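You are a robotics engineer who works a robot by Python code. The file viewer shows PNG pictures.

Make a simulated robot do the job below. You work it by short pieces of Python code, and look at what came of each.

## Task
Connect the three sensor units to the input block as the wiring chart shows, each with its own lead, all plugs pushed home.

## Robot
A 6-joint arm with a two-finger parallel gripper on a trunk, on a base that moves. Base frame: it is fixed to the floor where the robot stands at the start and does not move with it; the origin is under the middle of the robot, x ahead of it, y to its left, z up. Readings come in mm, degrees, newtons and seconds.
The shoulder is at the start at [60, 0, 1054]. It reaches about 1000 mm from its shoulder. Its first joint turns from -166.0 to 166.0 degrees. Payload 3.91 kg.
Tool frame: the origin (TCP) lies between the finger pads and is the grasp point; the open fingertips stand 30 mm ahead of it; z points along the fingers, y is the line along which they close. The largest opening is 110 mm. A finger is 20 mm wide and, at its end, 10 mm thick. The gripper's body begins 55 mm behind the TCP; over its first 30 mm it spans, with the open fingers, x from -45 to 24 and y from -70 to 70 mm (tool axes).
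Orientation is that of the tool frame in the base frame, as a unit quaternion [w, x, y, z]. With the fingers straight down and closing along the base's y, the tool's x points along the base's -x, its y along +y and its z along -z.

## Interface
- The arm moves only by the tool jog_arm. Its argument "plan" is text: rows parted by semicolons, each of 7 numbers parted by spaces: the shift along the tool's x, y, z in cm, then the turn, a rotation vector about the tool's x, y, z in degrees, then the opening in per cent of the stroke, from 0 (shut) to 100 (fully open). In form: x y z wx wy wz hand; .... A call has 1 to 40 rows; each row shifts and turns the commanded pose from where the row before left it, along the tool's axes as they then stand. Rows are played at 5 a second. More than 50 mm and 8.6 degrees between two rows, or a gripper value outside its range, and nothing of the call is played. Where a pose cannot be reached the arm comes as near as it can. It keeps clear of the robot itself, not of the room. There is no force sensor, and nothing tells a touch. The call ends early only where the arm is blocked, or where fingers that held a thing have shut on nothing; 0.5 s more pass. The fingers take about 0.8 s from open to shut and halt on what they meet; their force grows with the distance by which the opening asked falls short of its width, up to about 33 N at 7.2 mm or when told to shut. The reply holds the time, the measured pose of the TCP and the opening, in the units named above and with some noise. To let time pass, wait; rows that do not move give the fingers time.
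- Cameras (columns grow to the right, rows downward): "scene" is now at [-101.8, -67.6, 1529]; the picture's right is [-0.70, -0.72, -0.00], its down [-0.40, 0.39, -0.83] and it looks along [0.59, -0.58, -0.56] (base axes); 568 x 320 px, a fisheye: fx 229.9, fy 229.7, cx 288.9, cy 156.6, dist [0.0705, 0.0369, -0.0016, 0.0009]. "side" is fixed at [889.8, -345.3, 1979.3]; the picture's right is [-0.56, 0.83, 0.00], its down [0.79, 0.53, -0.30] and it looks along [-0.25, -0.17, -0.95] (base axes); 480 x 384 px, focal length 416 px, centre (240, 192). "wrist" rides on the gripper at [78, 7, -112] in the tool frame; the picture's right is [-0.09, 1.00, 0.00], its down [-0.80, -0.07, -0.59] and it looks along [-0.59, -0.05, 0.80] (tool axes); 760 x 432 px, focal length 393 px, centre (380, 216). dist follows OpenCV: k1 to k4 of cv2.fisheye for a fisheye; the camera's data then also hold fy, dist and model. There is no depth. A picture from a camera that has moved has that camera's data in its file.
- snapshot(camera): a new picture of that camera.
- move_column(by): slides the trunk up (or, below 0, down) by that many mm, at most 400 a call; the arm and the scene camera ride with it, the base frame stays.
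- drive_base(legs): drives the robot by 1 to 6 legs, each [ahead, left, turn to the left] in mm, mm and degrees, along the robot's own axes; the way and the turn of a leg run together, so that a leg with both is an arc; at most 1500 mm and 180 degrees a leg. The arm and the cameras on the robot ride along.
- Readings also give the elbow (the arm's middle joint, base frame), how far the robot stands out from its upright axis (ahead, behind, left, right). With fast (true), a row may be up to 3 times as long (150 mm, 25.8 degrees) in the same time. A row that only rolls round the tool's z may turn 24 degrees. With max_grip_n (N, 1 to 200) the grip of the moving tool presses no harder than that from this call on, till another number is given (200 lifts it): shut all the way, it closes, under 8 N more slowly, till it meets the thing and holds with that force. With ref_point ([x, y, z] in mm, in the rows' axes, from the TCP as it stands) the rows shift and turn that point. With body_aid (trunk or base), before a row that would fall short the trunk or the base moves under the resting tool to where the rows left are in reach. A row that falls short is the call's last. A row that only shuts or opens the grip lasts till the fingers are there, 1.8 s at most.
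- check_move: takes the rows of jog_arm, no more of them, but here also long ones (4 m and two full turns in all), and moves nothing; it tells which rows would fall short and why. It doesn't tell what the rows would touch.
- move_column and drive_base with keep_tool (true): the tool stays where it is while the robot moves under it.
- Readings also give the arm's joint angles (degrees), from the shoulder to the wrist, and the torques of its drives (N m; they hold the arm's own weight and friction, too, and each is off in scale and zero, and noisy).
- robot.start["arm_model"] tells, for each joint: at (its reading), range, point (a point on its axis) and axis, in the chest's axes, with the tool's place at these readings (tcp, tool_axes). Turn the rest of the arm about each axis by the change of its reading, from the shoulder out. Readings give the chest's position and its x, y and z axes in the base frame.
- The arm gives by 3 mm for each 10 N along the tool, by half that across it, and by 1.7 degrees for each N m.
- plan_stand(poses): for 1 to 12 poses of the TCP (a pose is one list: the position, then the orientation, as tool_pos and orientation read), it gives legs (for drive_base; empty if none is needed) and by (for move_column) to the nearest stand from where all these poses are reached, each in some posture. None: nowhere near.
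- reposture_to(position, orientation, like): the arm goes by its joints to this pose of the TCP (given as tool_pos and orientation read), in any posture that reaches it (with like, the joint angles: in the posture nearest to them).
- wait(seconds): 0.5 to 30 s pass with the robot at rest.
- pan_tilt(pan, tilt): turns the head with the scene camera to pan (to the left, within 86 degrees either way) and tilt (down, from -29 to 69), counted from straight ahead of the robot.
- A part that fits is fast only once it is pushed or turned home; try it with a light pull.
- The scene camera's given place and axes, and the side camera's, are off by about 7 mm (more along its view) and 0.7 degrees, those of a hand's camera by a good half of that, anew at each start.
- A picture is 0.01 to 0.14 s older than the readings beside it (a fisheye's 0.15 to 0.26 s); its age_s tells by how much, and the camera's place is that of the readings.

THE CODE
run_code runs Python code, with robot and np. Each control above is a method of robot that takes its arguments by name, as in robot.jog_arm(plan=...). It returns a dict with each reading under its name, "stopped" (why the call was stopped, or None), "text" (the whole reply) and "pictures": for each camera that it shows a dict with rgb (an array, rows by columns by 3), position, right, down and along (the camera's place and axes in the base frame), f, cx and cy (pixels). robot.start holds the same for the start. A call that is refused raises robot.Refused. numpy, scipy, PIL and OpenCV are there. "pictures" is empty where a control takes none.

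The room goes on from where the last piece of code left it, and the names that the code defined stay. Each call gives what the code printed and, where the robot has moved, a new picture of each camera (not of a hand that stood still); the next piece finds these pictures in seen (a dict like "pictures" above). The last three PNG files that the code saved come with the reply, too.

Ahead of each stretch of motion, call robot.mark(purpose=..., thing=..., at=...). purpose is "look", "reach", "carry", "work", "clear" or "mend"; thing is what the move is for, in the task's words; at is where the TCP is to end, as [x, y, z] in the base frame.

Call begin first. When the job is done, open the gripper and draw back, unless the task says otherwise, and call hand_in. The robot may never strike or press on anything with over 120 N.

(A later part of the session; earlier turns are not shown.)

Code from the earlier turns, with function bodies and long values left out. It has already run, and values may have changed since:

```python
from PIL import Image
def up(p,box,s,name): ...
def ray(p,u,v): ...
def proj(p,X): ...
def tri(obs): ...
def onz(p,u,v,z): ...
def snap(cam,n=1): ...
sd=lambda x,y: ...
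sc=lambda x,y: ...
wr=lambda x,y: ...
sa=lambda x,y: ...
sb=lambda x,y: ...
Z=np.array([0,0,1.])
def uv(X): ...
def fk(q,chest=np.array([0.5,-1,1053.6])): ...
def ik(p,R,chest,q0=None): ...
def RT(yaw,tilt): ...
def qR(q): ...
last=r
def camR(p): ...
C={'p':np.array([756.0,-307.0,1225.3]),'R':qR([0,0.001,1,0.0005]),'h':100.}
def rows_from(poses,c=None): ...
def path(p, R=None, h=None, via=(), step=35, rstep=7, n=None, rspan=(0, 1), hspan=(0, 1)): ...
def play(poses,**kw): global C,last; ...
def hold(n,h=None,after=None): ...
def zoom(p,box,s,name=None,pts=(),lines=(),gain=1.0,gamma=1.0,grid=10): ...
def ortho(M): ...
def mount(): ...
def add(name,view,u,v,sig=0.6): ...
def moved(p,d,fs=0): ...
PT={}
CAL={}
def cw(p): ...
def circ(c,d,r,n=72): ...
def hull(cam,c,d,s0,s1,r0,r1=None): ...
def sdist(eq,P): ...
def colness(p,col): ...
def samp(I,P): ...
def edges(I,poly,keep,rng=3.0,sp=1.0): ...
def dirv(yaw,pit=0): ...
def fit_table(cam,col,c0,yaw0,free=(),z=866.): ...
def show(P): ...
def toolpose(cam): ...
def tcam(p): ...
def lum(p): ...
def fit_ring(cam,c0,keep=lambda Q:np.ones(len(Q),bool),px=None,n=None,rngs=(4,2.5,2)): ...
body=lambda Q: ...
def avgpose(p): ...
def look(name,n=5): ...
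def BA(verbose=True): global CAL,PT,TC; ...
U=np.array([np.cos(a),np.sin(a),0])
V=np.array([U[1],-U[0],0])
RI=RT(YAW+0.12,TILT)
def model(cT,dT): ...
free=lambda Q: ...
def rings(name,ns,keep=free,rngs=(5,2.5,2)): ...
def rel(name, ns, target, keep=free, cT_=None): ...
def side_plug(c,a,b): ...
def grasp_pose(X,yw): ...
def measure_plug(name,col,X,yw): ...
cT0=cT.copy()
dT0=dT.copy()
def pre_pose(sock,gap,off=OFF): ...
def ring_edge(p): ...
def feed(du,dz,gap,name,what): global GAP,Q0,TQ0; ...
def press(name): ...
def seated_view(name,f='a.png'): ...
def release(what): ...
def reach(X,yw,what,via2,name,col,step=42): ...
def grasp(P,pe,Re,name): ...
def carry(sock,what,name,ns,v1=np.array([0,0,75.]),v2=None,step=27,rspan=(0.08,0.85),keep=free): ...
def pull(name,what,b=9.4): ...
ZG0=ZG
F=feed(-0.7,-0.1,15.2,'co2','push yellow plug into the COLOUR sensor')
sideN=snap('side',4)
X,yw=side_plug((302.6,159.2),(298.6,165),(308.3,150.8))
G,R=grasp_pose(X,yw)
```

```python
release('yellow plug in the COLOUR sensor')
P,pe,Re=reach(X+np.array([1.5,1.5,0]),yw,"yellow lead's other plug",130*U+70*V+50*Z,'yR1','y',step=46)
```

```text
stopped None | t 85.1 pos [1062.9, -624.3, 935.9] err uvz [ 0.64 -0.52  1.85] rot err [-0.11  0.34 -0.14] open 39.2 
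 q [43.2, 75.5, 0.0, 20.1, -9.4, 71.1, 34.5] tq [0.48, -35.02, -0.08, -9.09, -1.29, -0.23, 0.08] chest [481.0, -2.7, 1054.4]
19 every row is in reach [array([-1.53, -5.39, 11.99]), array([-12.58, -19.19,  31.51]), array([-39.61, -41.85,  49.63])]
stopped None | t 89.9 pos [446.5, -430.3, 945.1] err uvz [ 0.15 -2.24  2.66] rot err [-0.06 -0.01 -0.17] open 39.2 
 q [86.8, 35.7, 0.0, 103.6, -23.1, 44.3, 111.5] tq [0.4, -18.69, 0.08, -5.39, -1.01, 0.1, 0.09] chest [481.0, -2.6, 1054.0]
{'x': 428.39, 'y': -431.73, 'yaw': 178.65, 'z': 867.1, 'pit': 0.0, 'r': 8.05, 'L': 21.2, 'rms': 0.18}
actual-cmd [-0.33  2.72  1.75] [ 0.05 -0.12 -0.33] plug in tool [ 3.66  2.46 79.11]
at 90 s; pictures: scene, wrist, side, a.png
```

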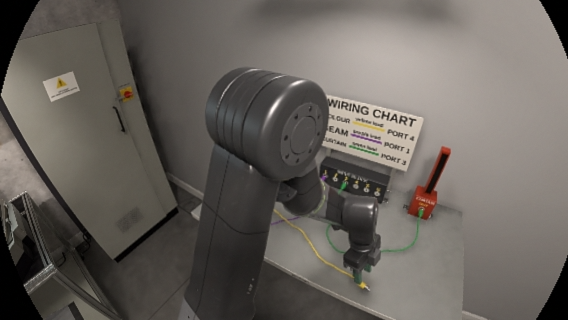

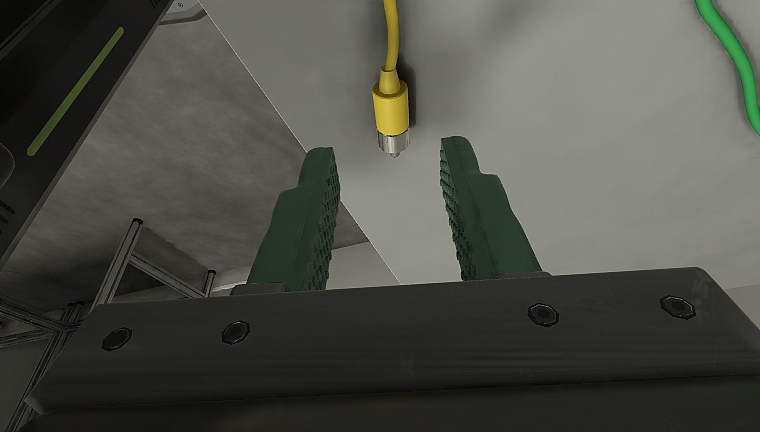

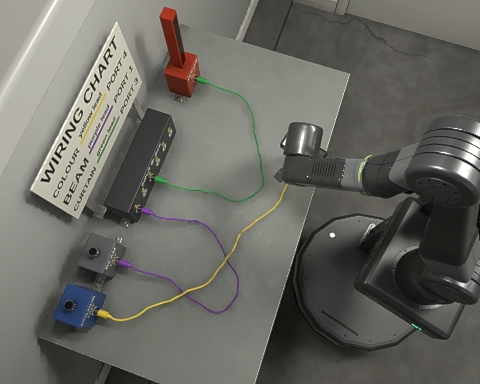

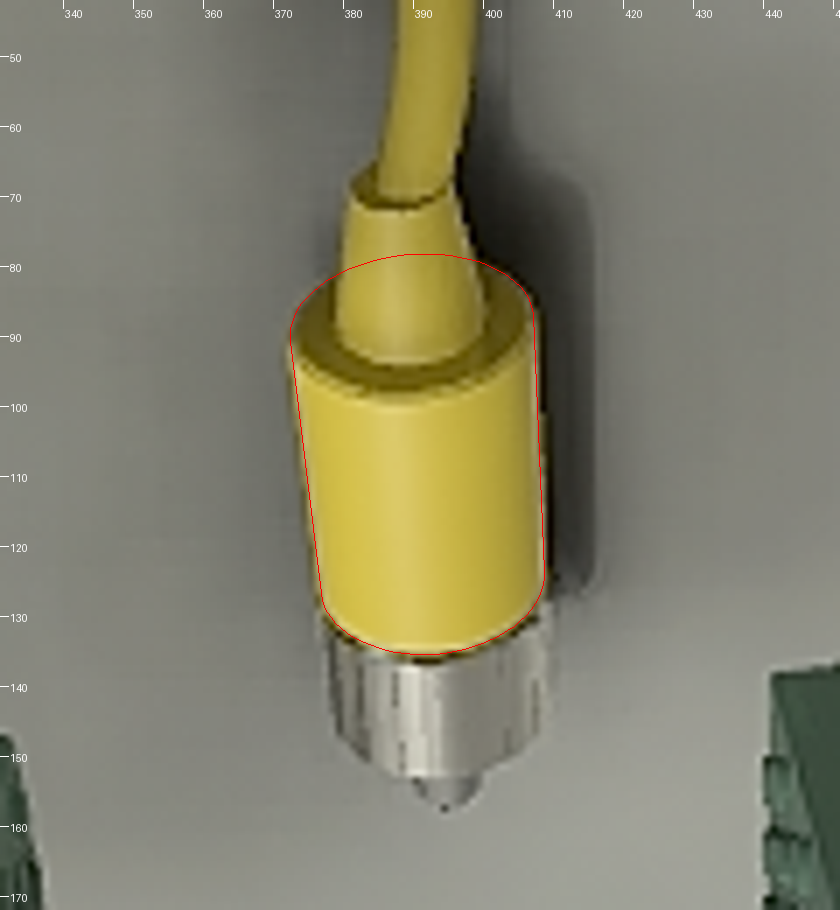

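```python
ZG=ZG0-0.8
grasp(P,pe,Re,'yR2')
# green lead near port 3 and the finger's outer width
cs=CAL['cams']['side']
for (u,v),z in (((162,181),907),((170,185),903),((185,188.5),885),((200,190),870),((218,194),862)): print(uv(onz(cs,u,v,z)))
for (u,v) in ((440,150),(443,176),(461,180),(484,275)):
    o,d=ray(TC,u,v);print(o+d*(9.7-o[0])/d[0])
```

```text
grasp cmd [ 433.56 -434.56  890.59]
stopped None | t 92.0 pos [434.4, -433.3, 895.0] err uvz [ 0.77 -1.12  3.34] rot err [ 0.04 -0.02 -0.05] open 15.2 
 q [88.7, 42.3, 0.0, 104.8, -27.2, 36.8, 114.9] tq [0.41, -20.9, 0.09, -4.68, -0.73, 0.13, 0.05] chest [480.9, -2.7, 1054.0]
[509.96 865.98 907.  ]
[512.48 842.4  903.  ]
[504.03 804.62 885.  ]
[490.79 767.12 870.  ]
[483.29 717.07 862.  ]
[ 9.7  18.74 19.79]
[ 9.7  17.57  2.24]
[ 9.7  22.67 -0.93]
[  9.7   21.2  -41.55]
at 92 s; pictures: scene, wrist, side, a.png
```

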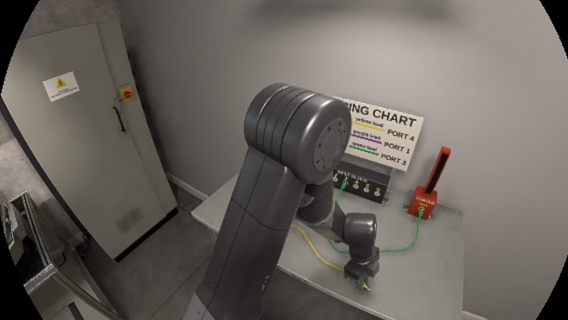

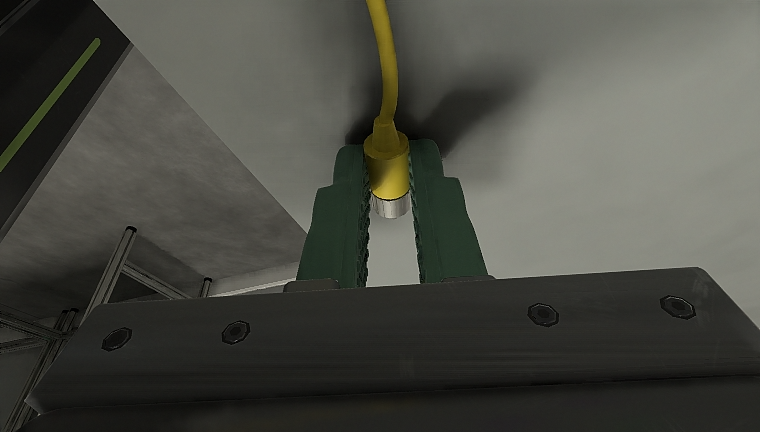

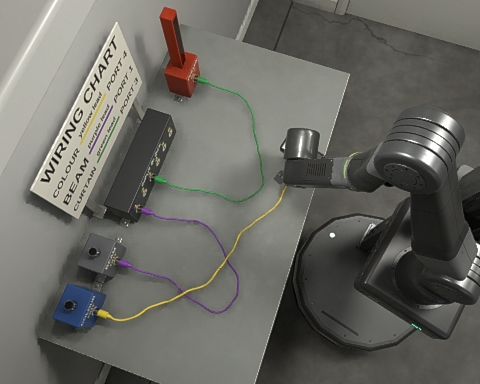

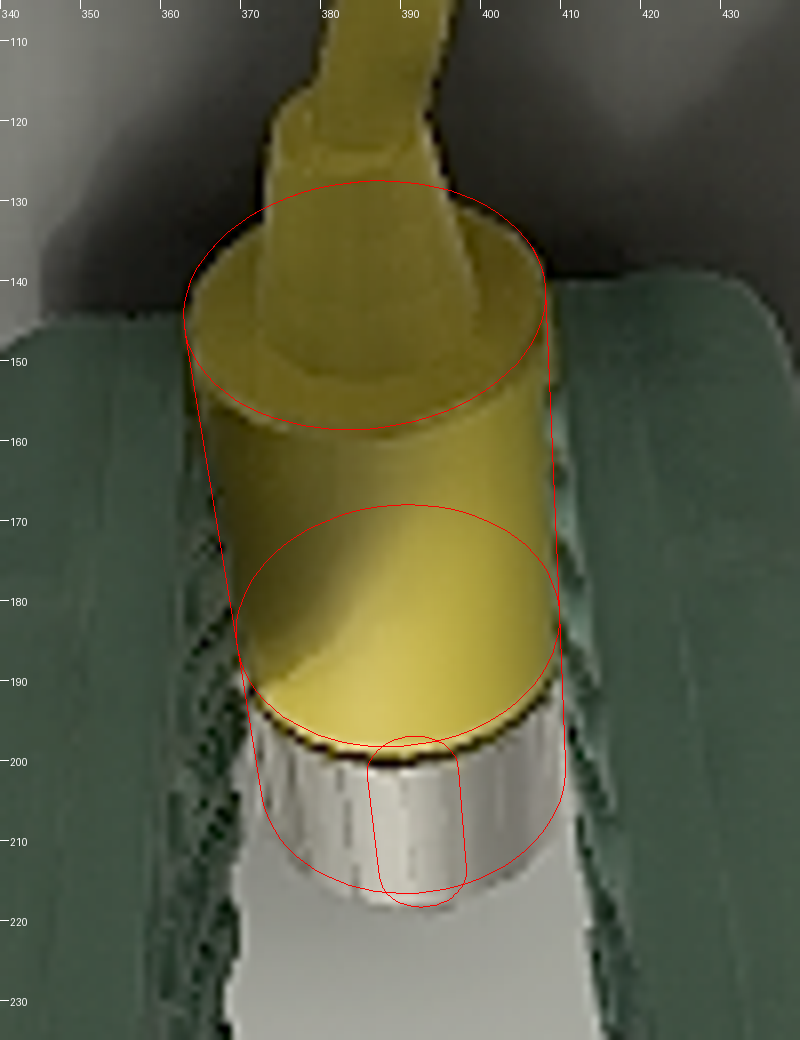

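```python
cT=cT0+0.85*dT0
e=carry('port4',"yellow lead's plug to port 4",'p4a',['port4','port6','port5','port2'],v1=105*Z+90*V,v2=-100*V+25*Z-15*U,step=27,rspan=(0.06,0.88))
```

```text
20 [ 656.1  -704.62  934.13] every row is in reach
stopped None | t 97.0 pos [656.6, -703.3, 935.8] err uvz [ 0.81 -1.15  1.67] rot err [-0.31  0.07 -0.11] open 15.2 
 q [75.1, 58.2, 0.0, 55.3, -0.4, 50.3, 0.7] tq [0.77, -29.53, 0.02, -8.56, -0.99, -0.21, 0.04] chest [480.3, -2.8, 1053.7]
rings [('port4', array([ 0.7 , -1.24,  0.91]), np.float64(0.12)), ('port6', array([ 0.75, -0.95,  0.71]), np.float64(0.15)), ('port5', array([ 1.39, -2.59,  1.84]), np.float64(0.12)), ('port2', array([ 0.72, -0.81,  0.64]), np.float64(0.14))]
actual-cmd [-0.05 -0.85  0.63] socket - tip [-0.15 16.02 -1.71] axis [ 0.1  57.3   0.09]
at 97 s; pictures: scene, wrist, side, a.png
```

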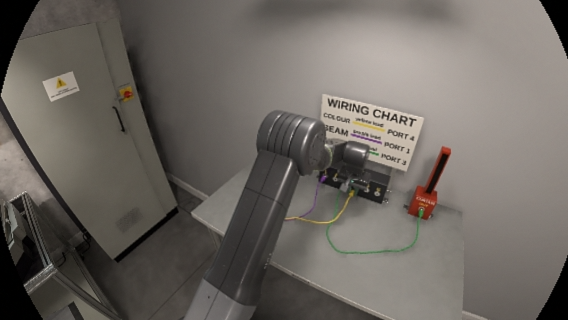

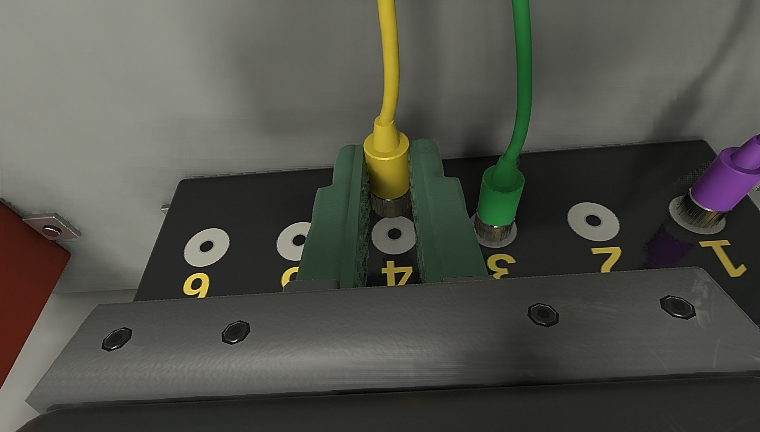

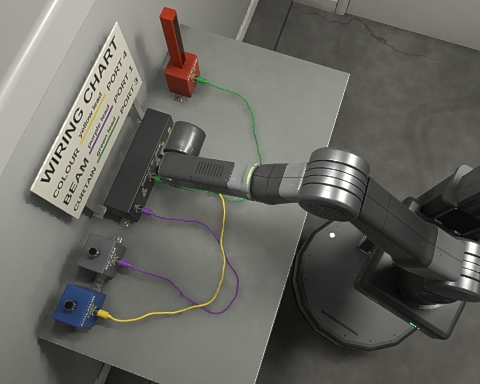

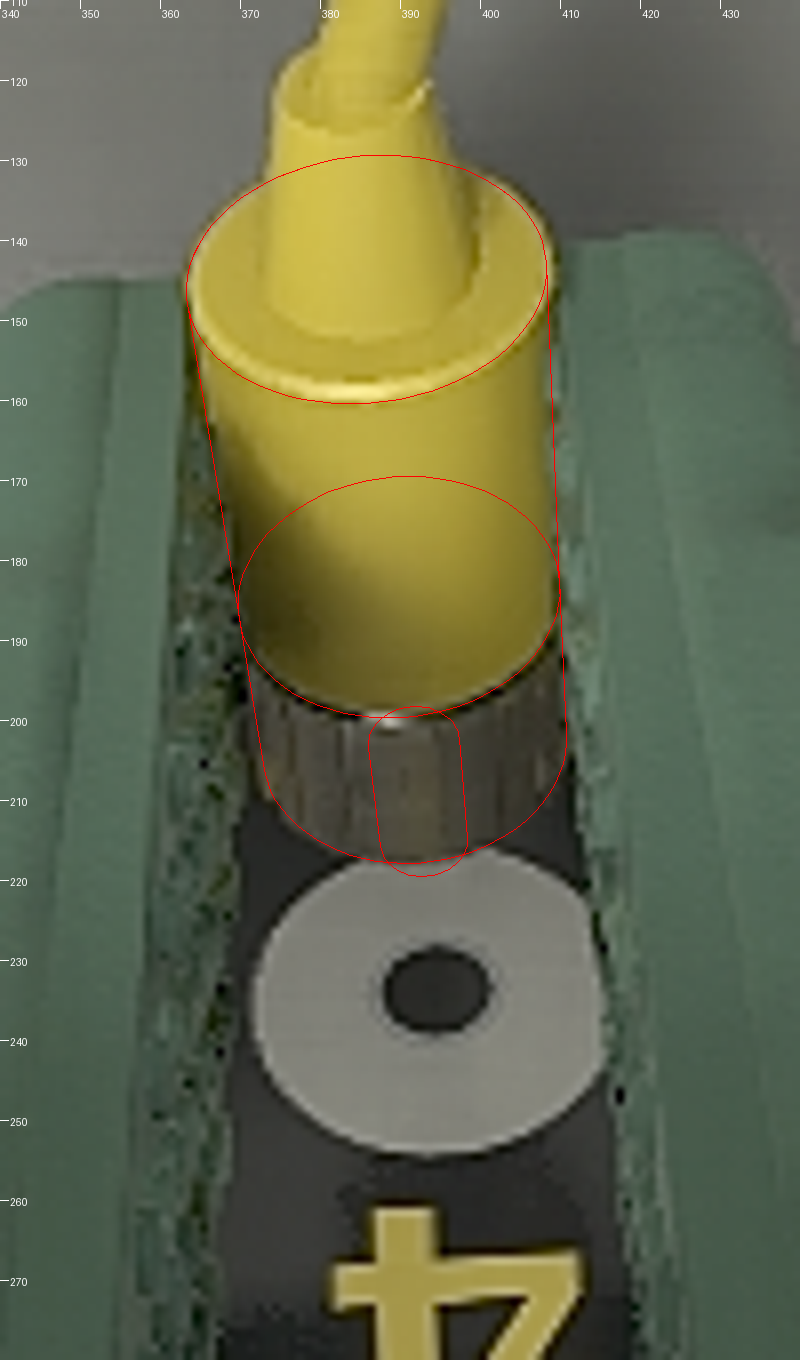

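```python
F=feed(-0.15,-0.4,15.8,'p4b','push yellow plug into port 4');e=rel('p4b',['port6','port2'],'port4')
seated_view('p4b')
if F<11.5 and e[1]<-1.8:
    press('p4c');e=rel('p4c',['port6','port2'],'port4');seated_view('p4c','b.png')
    if e[1]+1.3*(e[2]+0.9)<-8.2:
        pull('p4d','light pull on yellow plug in port 4',9.8);e=rel('p4d',['port6','port2'],'port4')
```

```text
stopped None | t 98.7 pos [660.7, -721.8, 934.2] err uvz [ 0.41 -5.01  0.47] rot err [ 0.4   0.25 -0.04] open 15.2 
 q [75.2, 61.0, 0.0, 49.3, -0.3, 54.0, 0.5] tq [0.73, -31.07, 0.08, -11.97, -1.6, -2.07, 0.15] chest [479.5, -0.8, 1053.4]
torque change [-0.04 -1.54  0.06 -3.41 -0.61 -1.86  0.11] axial N 8.651162790697674
rings [('port6', array([-0.35, -0.9 ,  0.01]), np.float64(0.13)), ('port2', array([-0.27, -0.57, -0.38]), np.float64(0.15))]
actual-cmd [ 0.05 -4.15  0.47] socket - tip [-0.12 -3.29 -0.87] axis [ 0.1  57.3  -0.34]
stopped None | t 99.7 pos [663.2, -727.8, 936.3] err uvz [ 1.36 -8.38  2.57] rot err [0.82 0.25 0.21] open 15.2 
 q [75.3, 62.2, 0.0, 46.9, -0.1, 55.9, 0.3] tq [2.27, -32.82, -0.02, -16.05, -2.07, -4.59, 0.15] chest [481.3, -0.1, 1053.8]
torque change [ 1.5  -3.29 -0.04 -7.49 -1.08 -4.38  0.11] axial N 20.372093023255815
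rings [('port6', array([1.12, 0.44, 0.79]), np.float64(0.14)), ('port2', array([1.13, 0.42, 0.65]), np.float64(0.15))]
actual-cmd [-0.11 -8.51  0.82] socket - tip [-0.05 -8.45 -0.8 ] axis [ 0.21 57.29 -0.98]
stopped None | t 100.5 pos [663.1, -727.4, 935.8] err uvz [1.36 1.01 2.07] rot err [-0.07  0.02 -0.1 ] open 15.2 
 q [75.2, 61.2, 0.0, 48.9, -0.2, 53.7, 0.4] tq [1.46, -30.89, -0.06, -8.47, -1.46, -0.19, 0.15] chest [481.4, -3.6, 1053.1]
torque change [ 0.69 -1.36 -0.08  0.09 -0.47  0.02  0.11] axial N -0.09302325581395345
rings [('port6', array([0.92, 0.3 , 1.16]), np.float64(0.14)), ('port2', array([1.06, 0.09, 1.06]), np.float64(0.16))]
actual-cmd [-0.08  0.75  0.24] socket - tip [-0.06 -8.38 -0.91] axis [ 0.19 57.3   0.06]
at 100 s; pictures: scene, wrist, side, b.png, a.png
```

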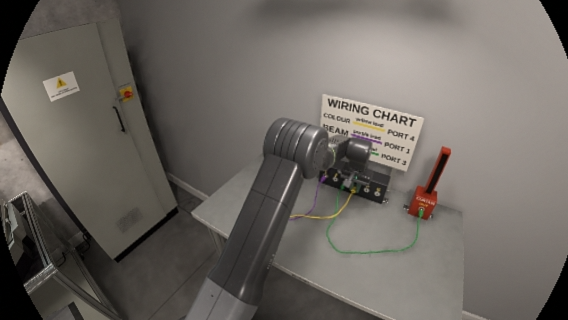

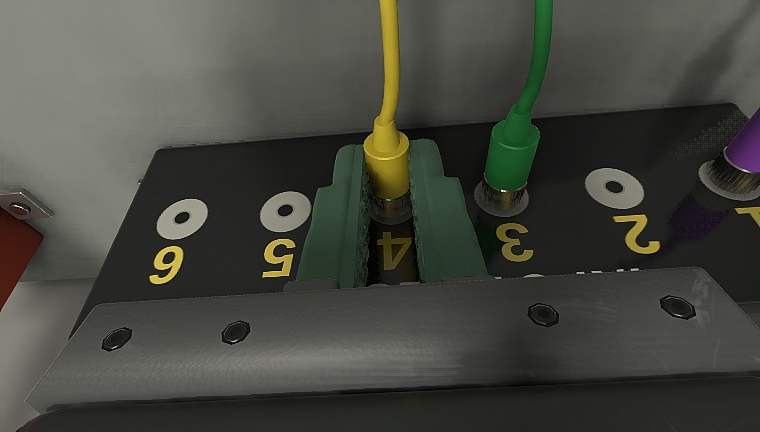

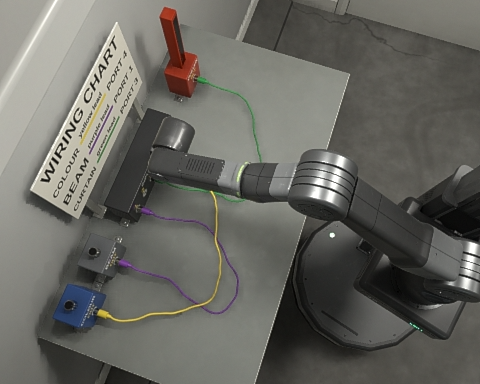

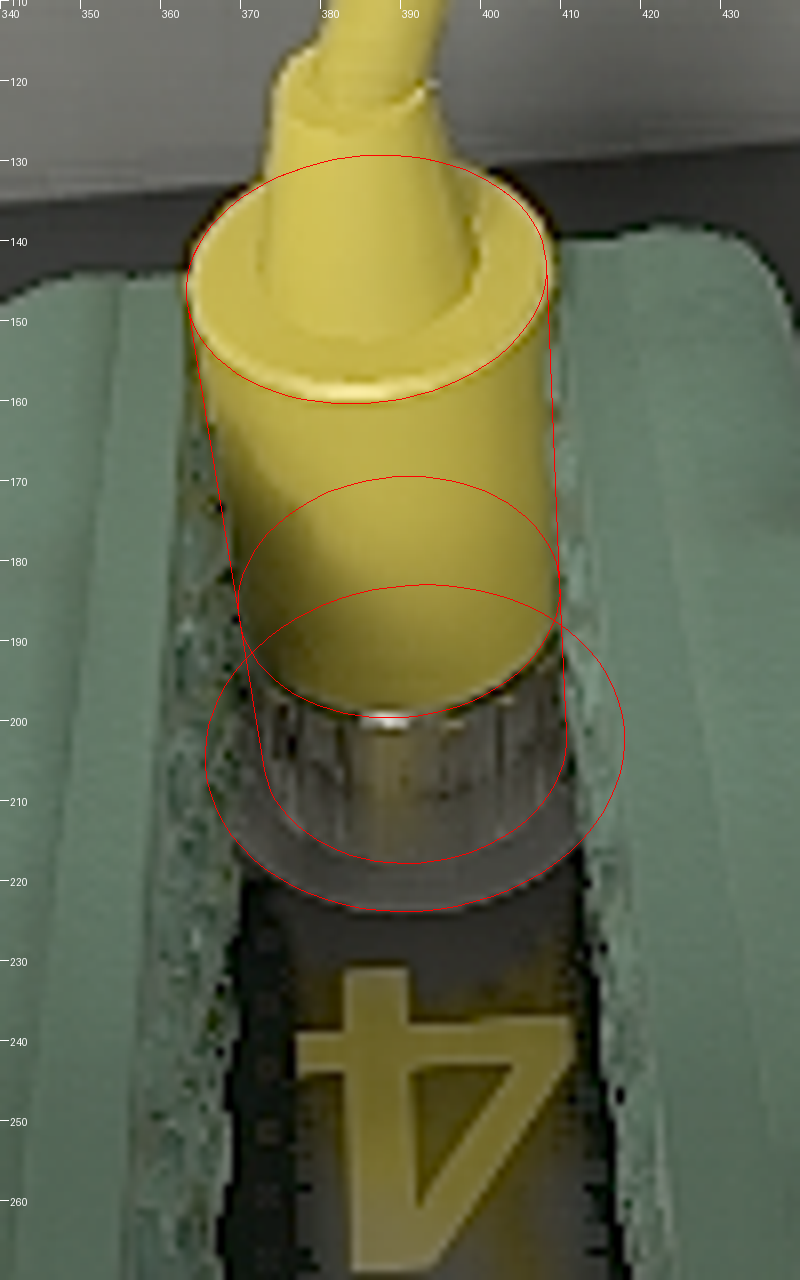

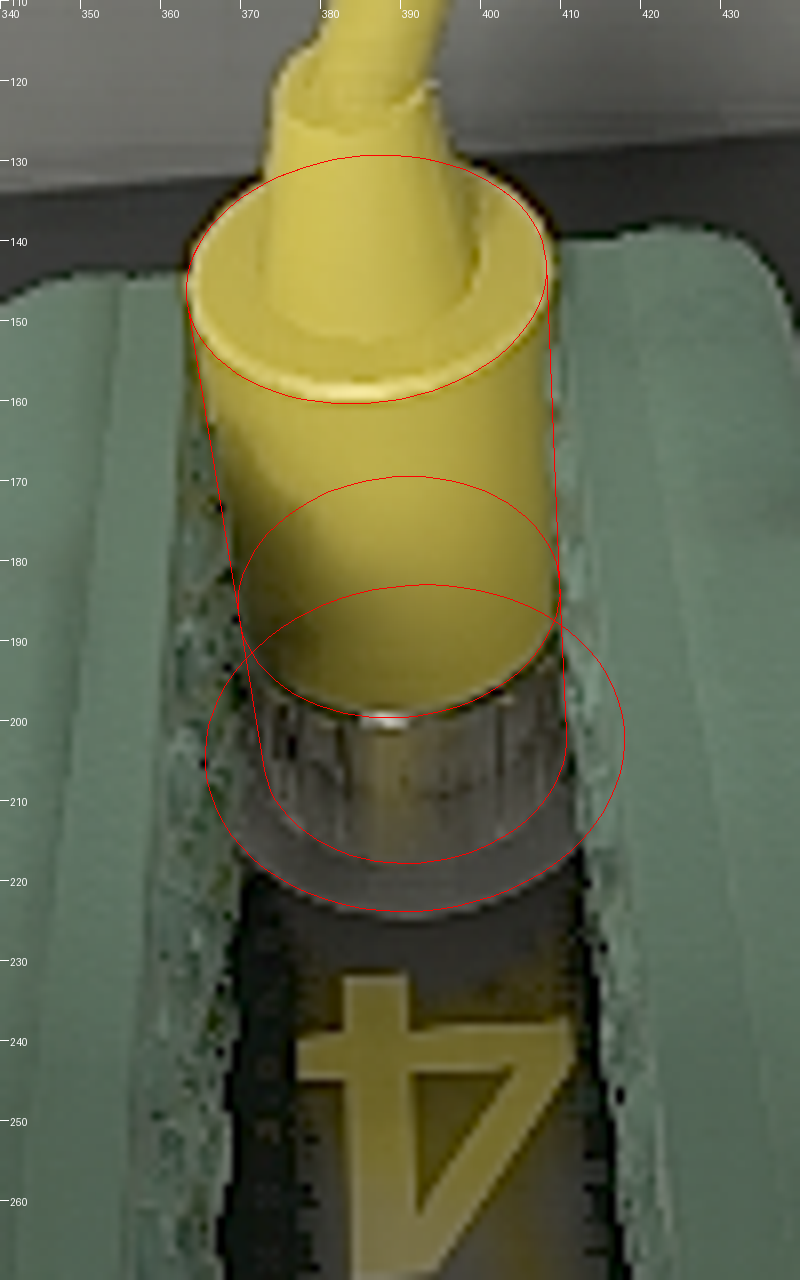

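```python
play([(C['p']-1.5*V,C['R'],0)]);look('p4e');print('axial N',-(last['joint torques'][5]-TQ0[5])/0.215)
e=rel('p4e',['port6','port2'],'port4');assert e[1]+1.3*(e[2]+0.9)<-8.0
end=510*U+570*V+1120*Z
robot.mark(purpose="clear",thing="yellow plug in port 4",at=list(end))
q=C['p']+1.5*V;play([(q,C['R'],0),(q,C['R'],28)])
ps=path(end,RI,100,via=[C['p']+130*Z-35*V],step=42,hspan=(0.25,0.9));play(ps)
p=look('end',8);sideN=snap('side',6);sceneN=snap('scene',6)
zoom(p,(60,150,400,310),5,'a.png',gamma=.7,grid=0);zoom(p,(380,150,720,310),5,'b.png',gamma=.7,grid=0);zoom(sideN,(20,0,300,350),4,'c.png',grid=0)
```

```text
stopped None | t 100.8 pos [662.9, -726.3, 934.8] err uvz [1.44 1.39 1.07] rot err [-0.38 -0.02 -0.1 ] open 15.2 
 q [75.2, 60.9, 0.0, 49.5, -0.3, 52.9, 0.5] tq [0.83, -30.55, 0.02, -6.15, -1.03, 1.22, 0.09] chest [480.8, -3.8, 1053.7]
axial N -6.651162790697674
rings [('port6', array([0.61, 0.05, 0.91]), np.float64(0.13)), ('port2', array([0.77, 0.28, 0.91]), np.float64(0.16))]
actual-cmd [-0.02  2.01  0.01] socket - tip [-0.07 -8.31 -0.92] axis [ 0.15 57.3   0.44]
stopped None | t 101.9 pos [661.6, -725.3, 936.3] err uvz [ 0.42 -1.4   2.57] rot err [ 0.19 -0.02 -0.01] open 31.1 
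 q [75.3, 61.0, 0.0, 49.1, -0.2, 53.9, 0.4] tq [0.13, -30.69, 0.04, -9.08, -1.11, -0.16, 0.11] chest [480.7, -3.1, 1053.2]
stopped None | t 104.5 pos [635.9, -426.4, 1121.4] err uvz [ 2.17 -0.91  1.4 ] rot err [ 0.12 -0.11 -0.  ] open 109.1 
 q [67.7, 13.1, 0.0, 96.4, -2.7, 54.7, 9.3] tq [1.09, -12.39, 0.08, -8.8, -1.04, -0.18, 0.04] chest [480.6, -2.1, 1053.9]
at 104 s; pictures: scene, wrist, side, a.png, b.png, c.png
```

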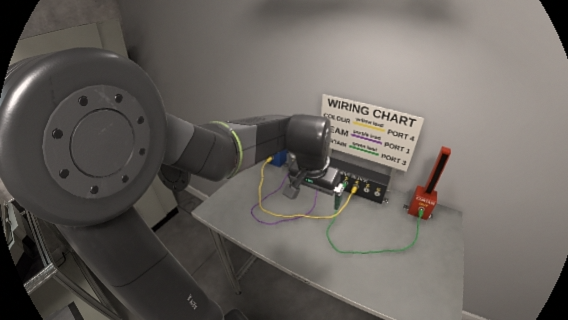

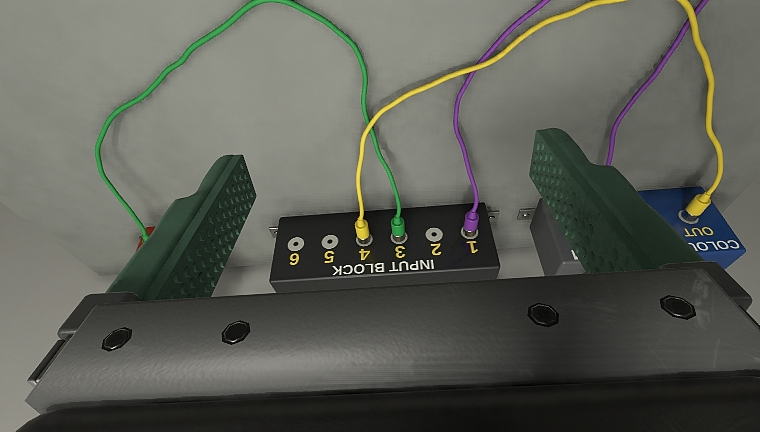

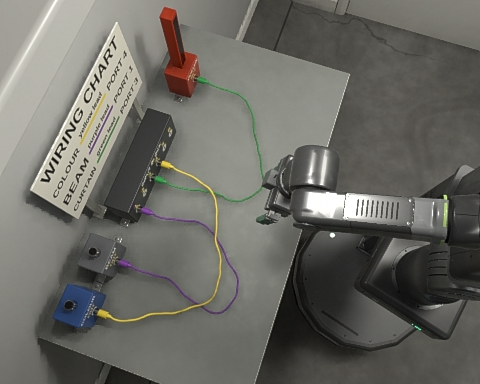

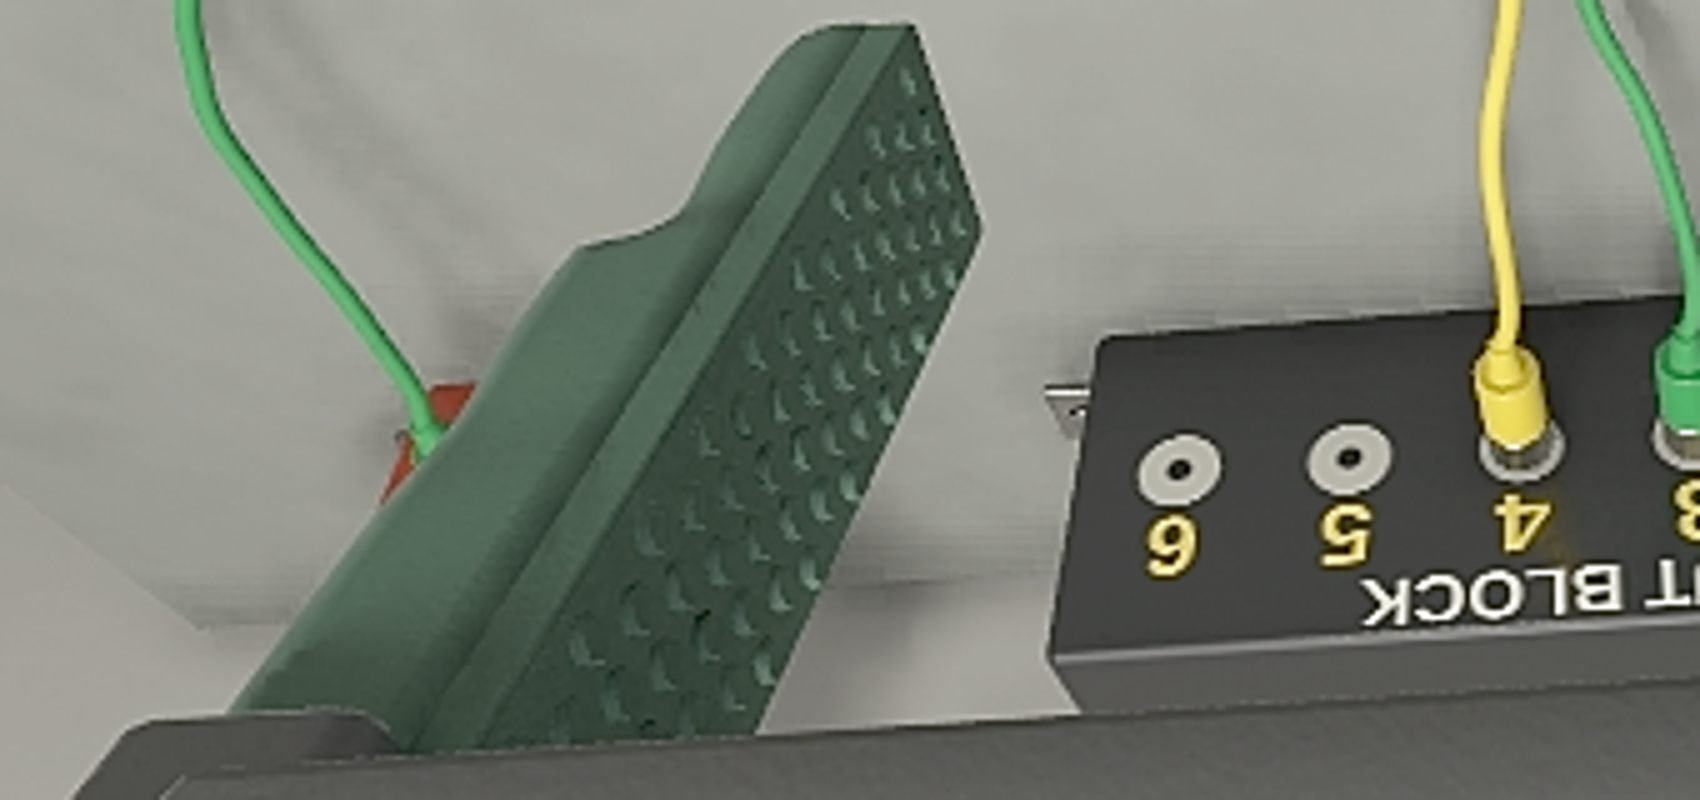

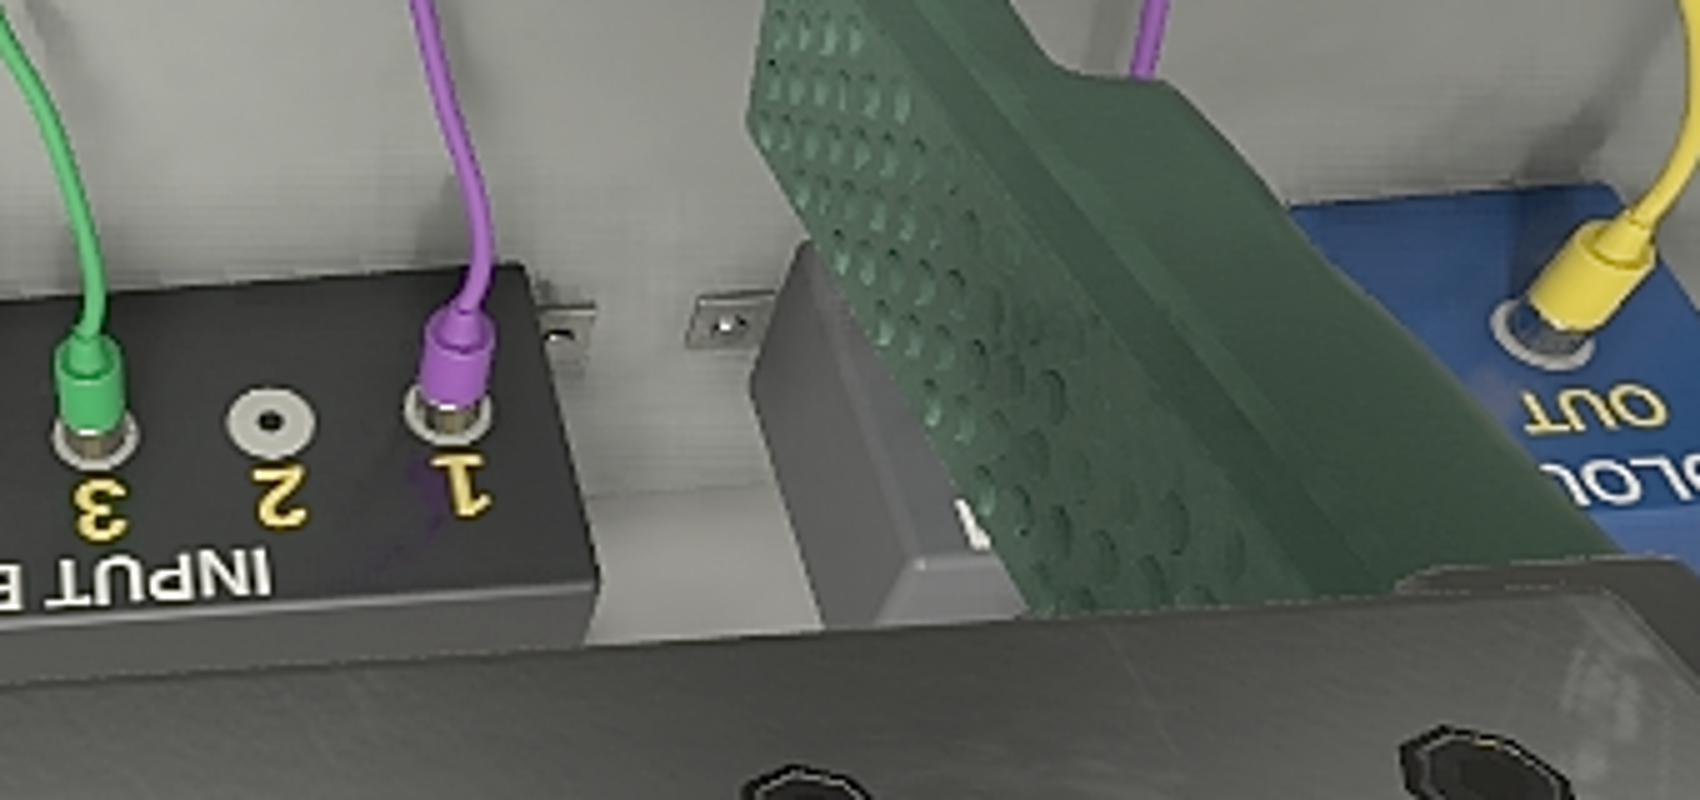

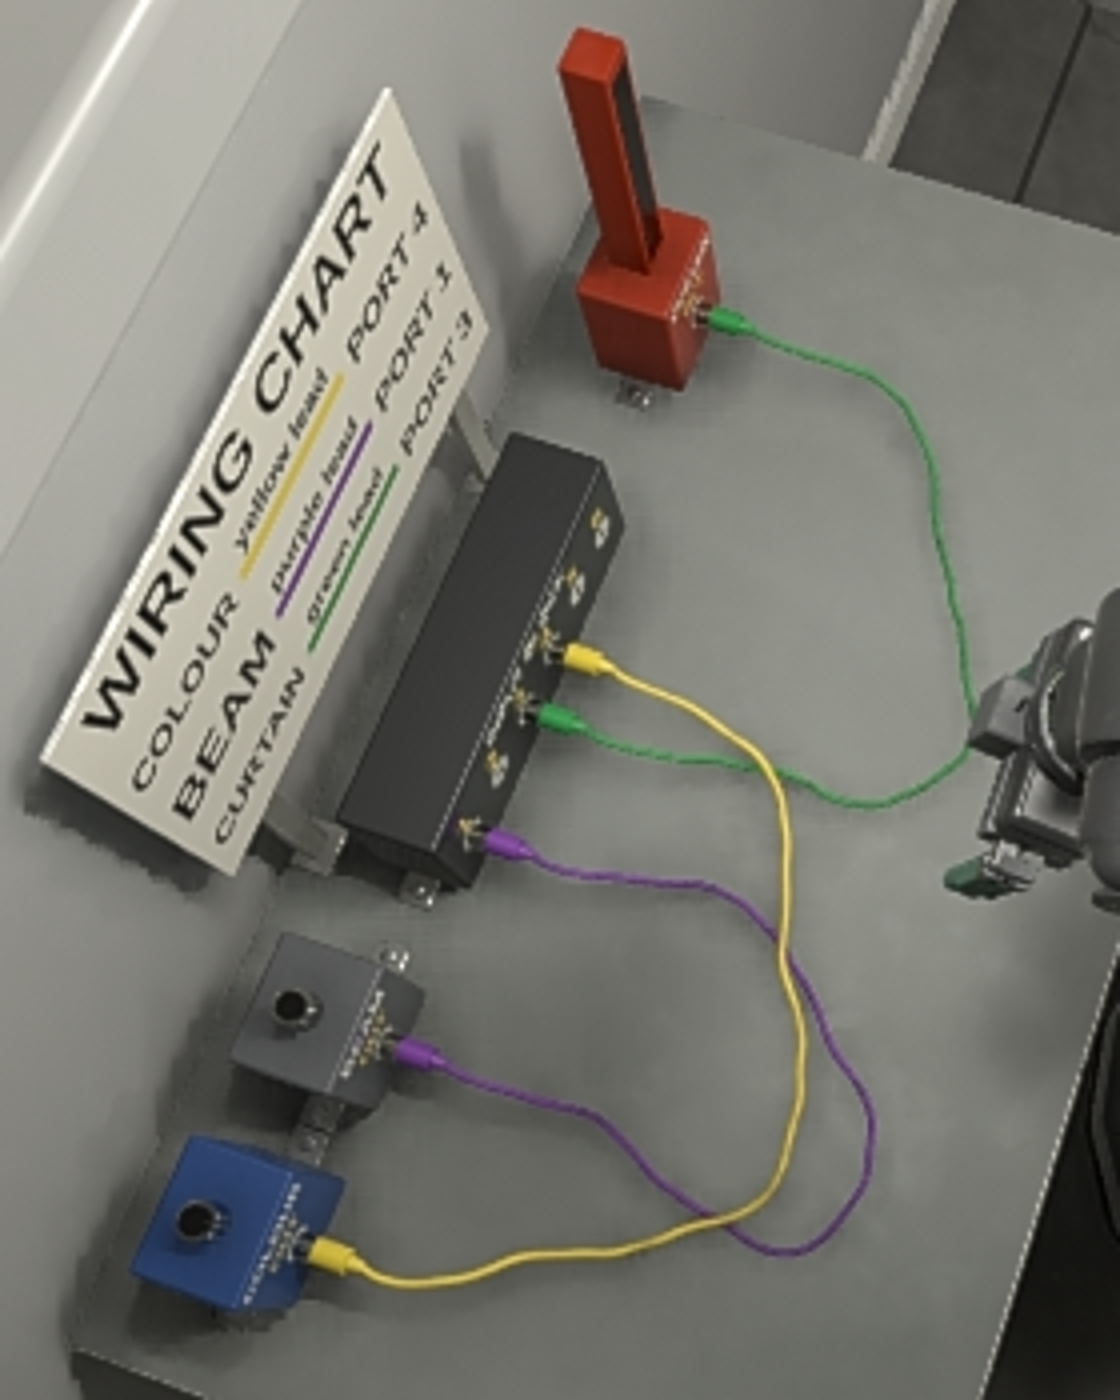

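```python
cs=dict(CAL['cams']['side']);cs['rgb']=sideN['rgb'];tiles=[]
for n,col in (('curtain','g'),('port4','y'),('port3','g'),('port1','p'),('beam','p'),('colour','y')):
    s=np.arange(6,30,.1);I=colness(cs,col);v=np.mean([samp(I,proj(cs,PT[n]+du*U-s[:,None]*V)) for du in (-3,0,3)],0)
    top=v[(s>17)&(s<26)].mean();i=np.where((v<top/2)&(s<20))[0];print(n,'coloured body starts',round(s[i[-1]],1) if len(i) else None,'mm from the face')
    u,w=proj(cs,PT[n]-15*V).astype(int);tiles.append(np.array(zoom(cs,(u-16,w-12,u+16,w+12),14,lines=[hull(cs,PT[n]-22.3*V,V,-10.6,10.6,8.05)[0]],grid=0)))
Image.fromarray(np.vstack([np.hstack(tiles[:3]),np.hstack(tiles[3:])])).save('a.png')
```

```text
curtain coloured body starts 10.7 mm from the face
port4 coloured body starts 10.0 mm from the face
port3 coloured body starts 10.3 mm from the face
port1 coloured body starts 10.6 mm from the face
beam coloured body starts 10.9 mm from the face
colour coloured body starts 10.7 mm from the face
at 104 s; pictures: a.png
```

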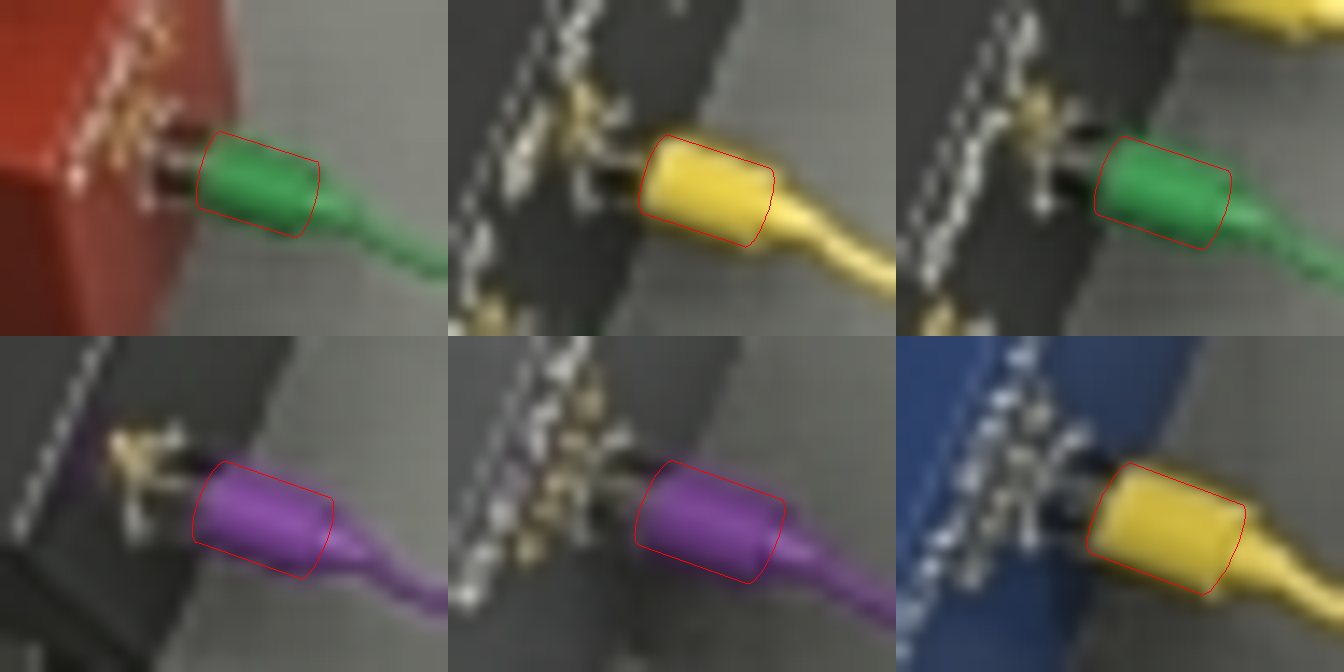

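Request:
hand_in()

```text
Handed in.
```

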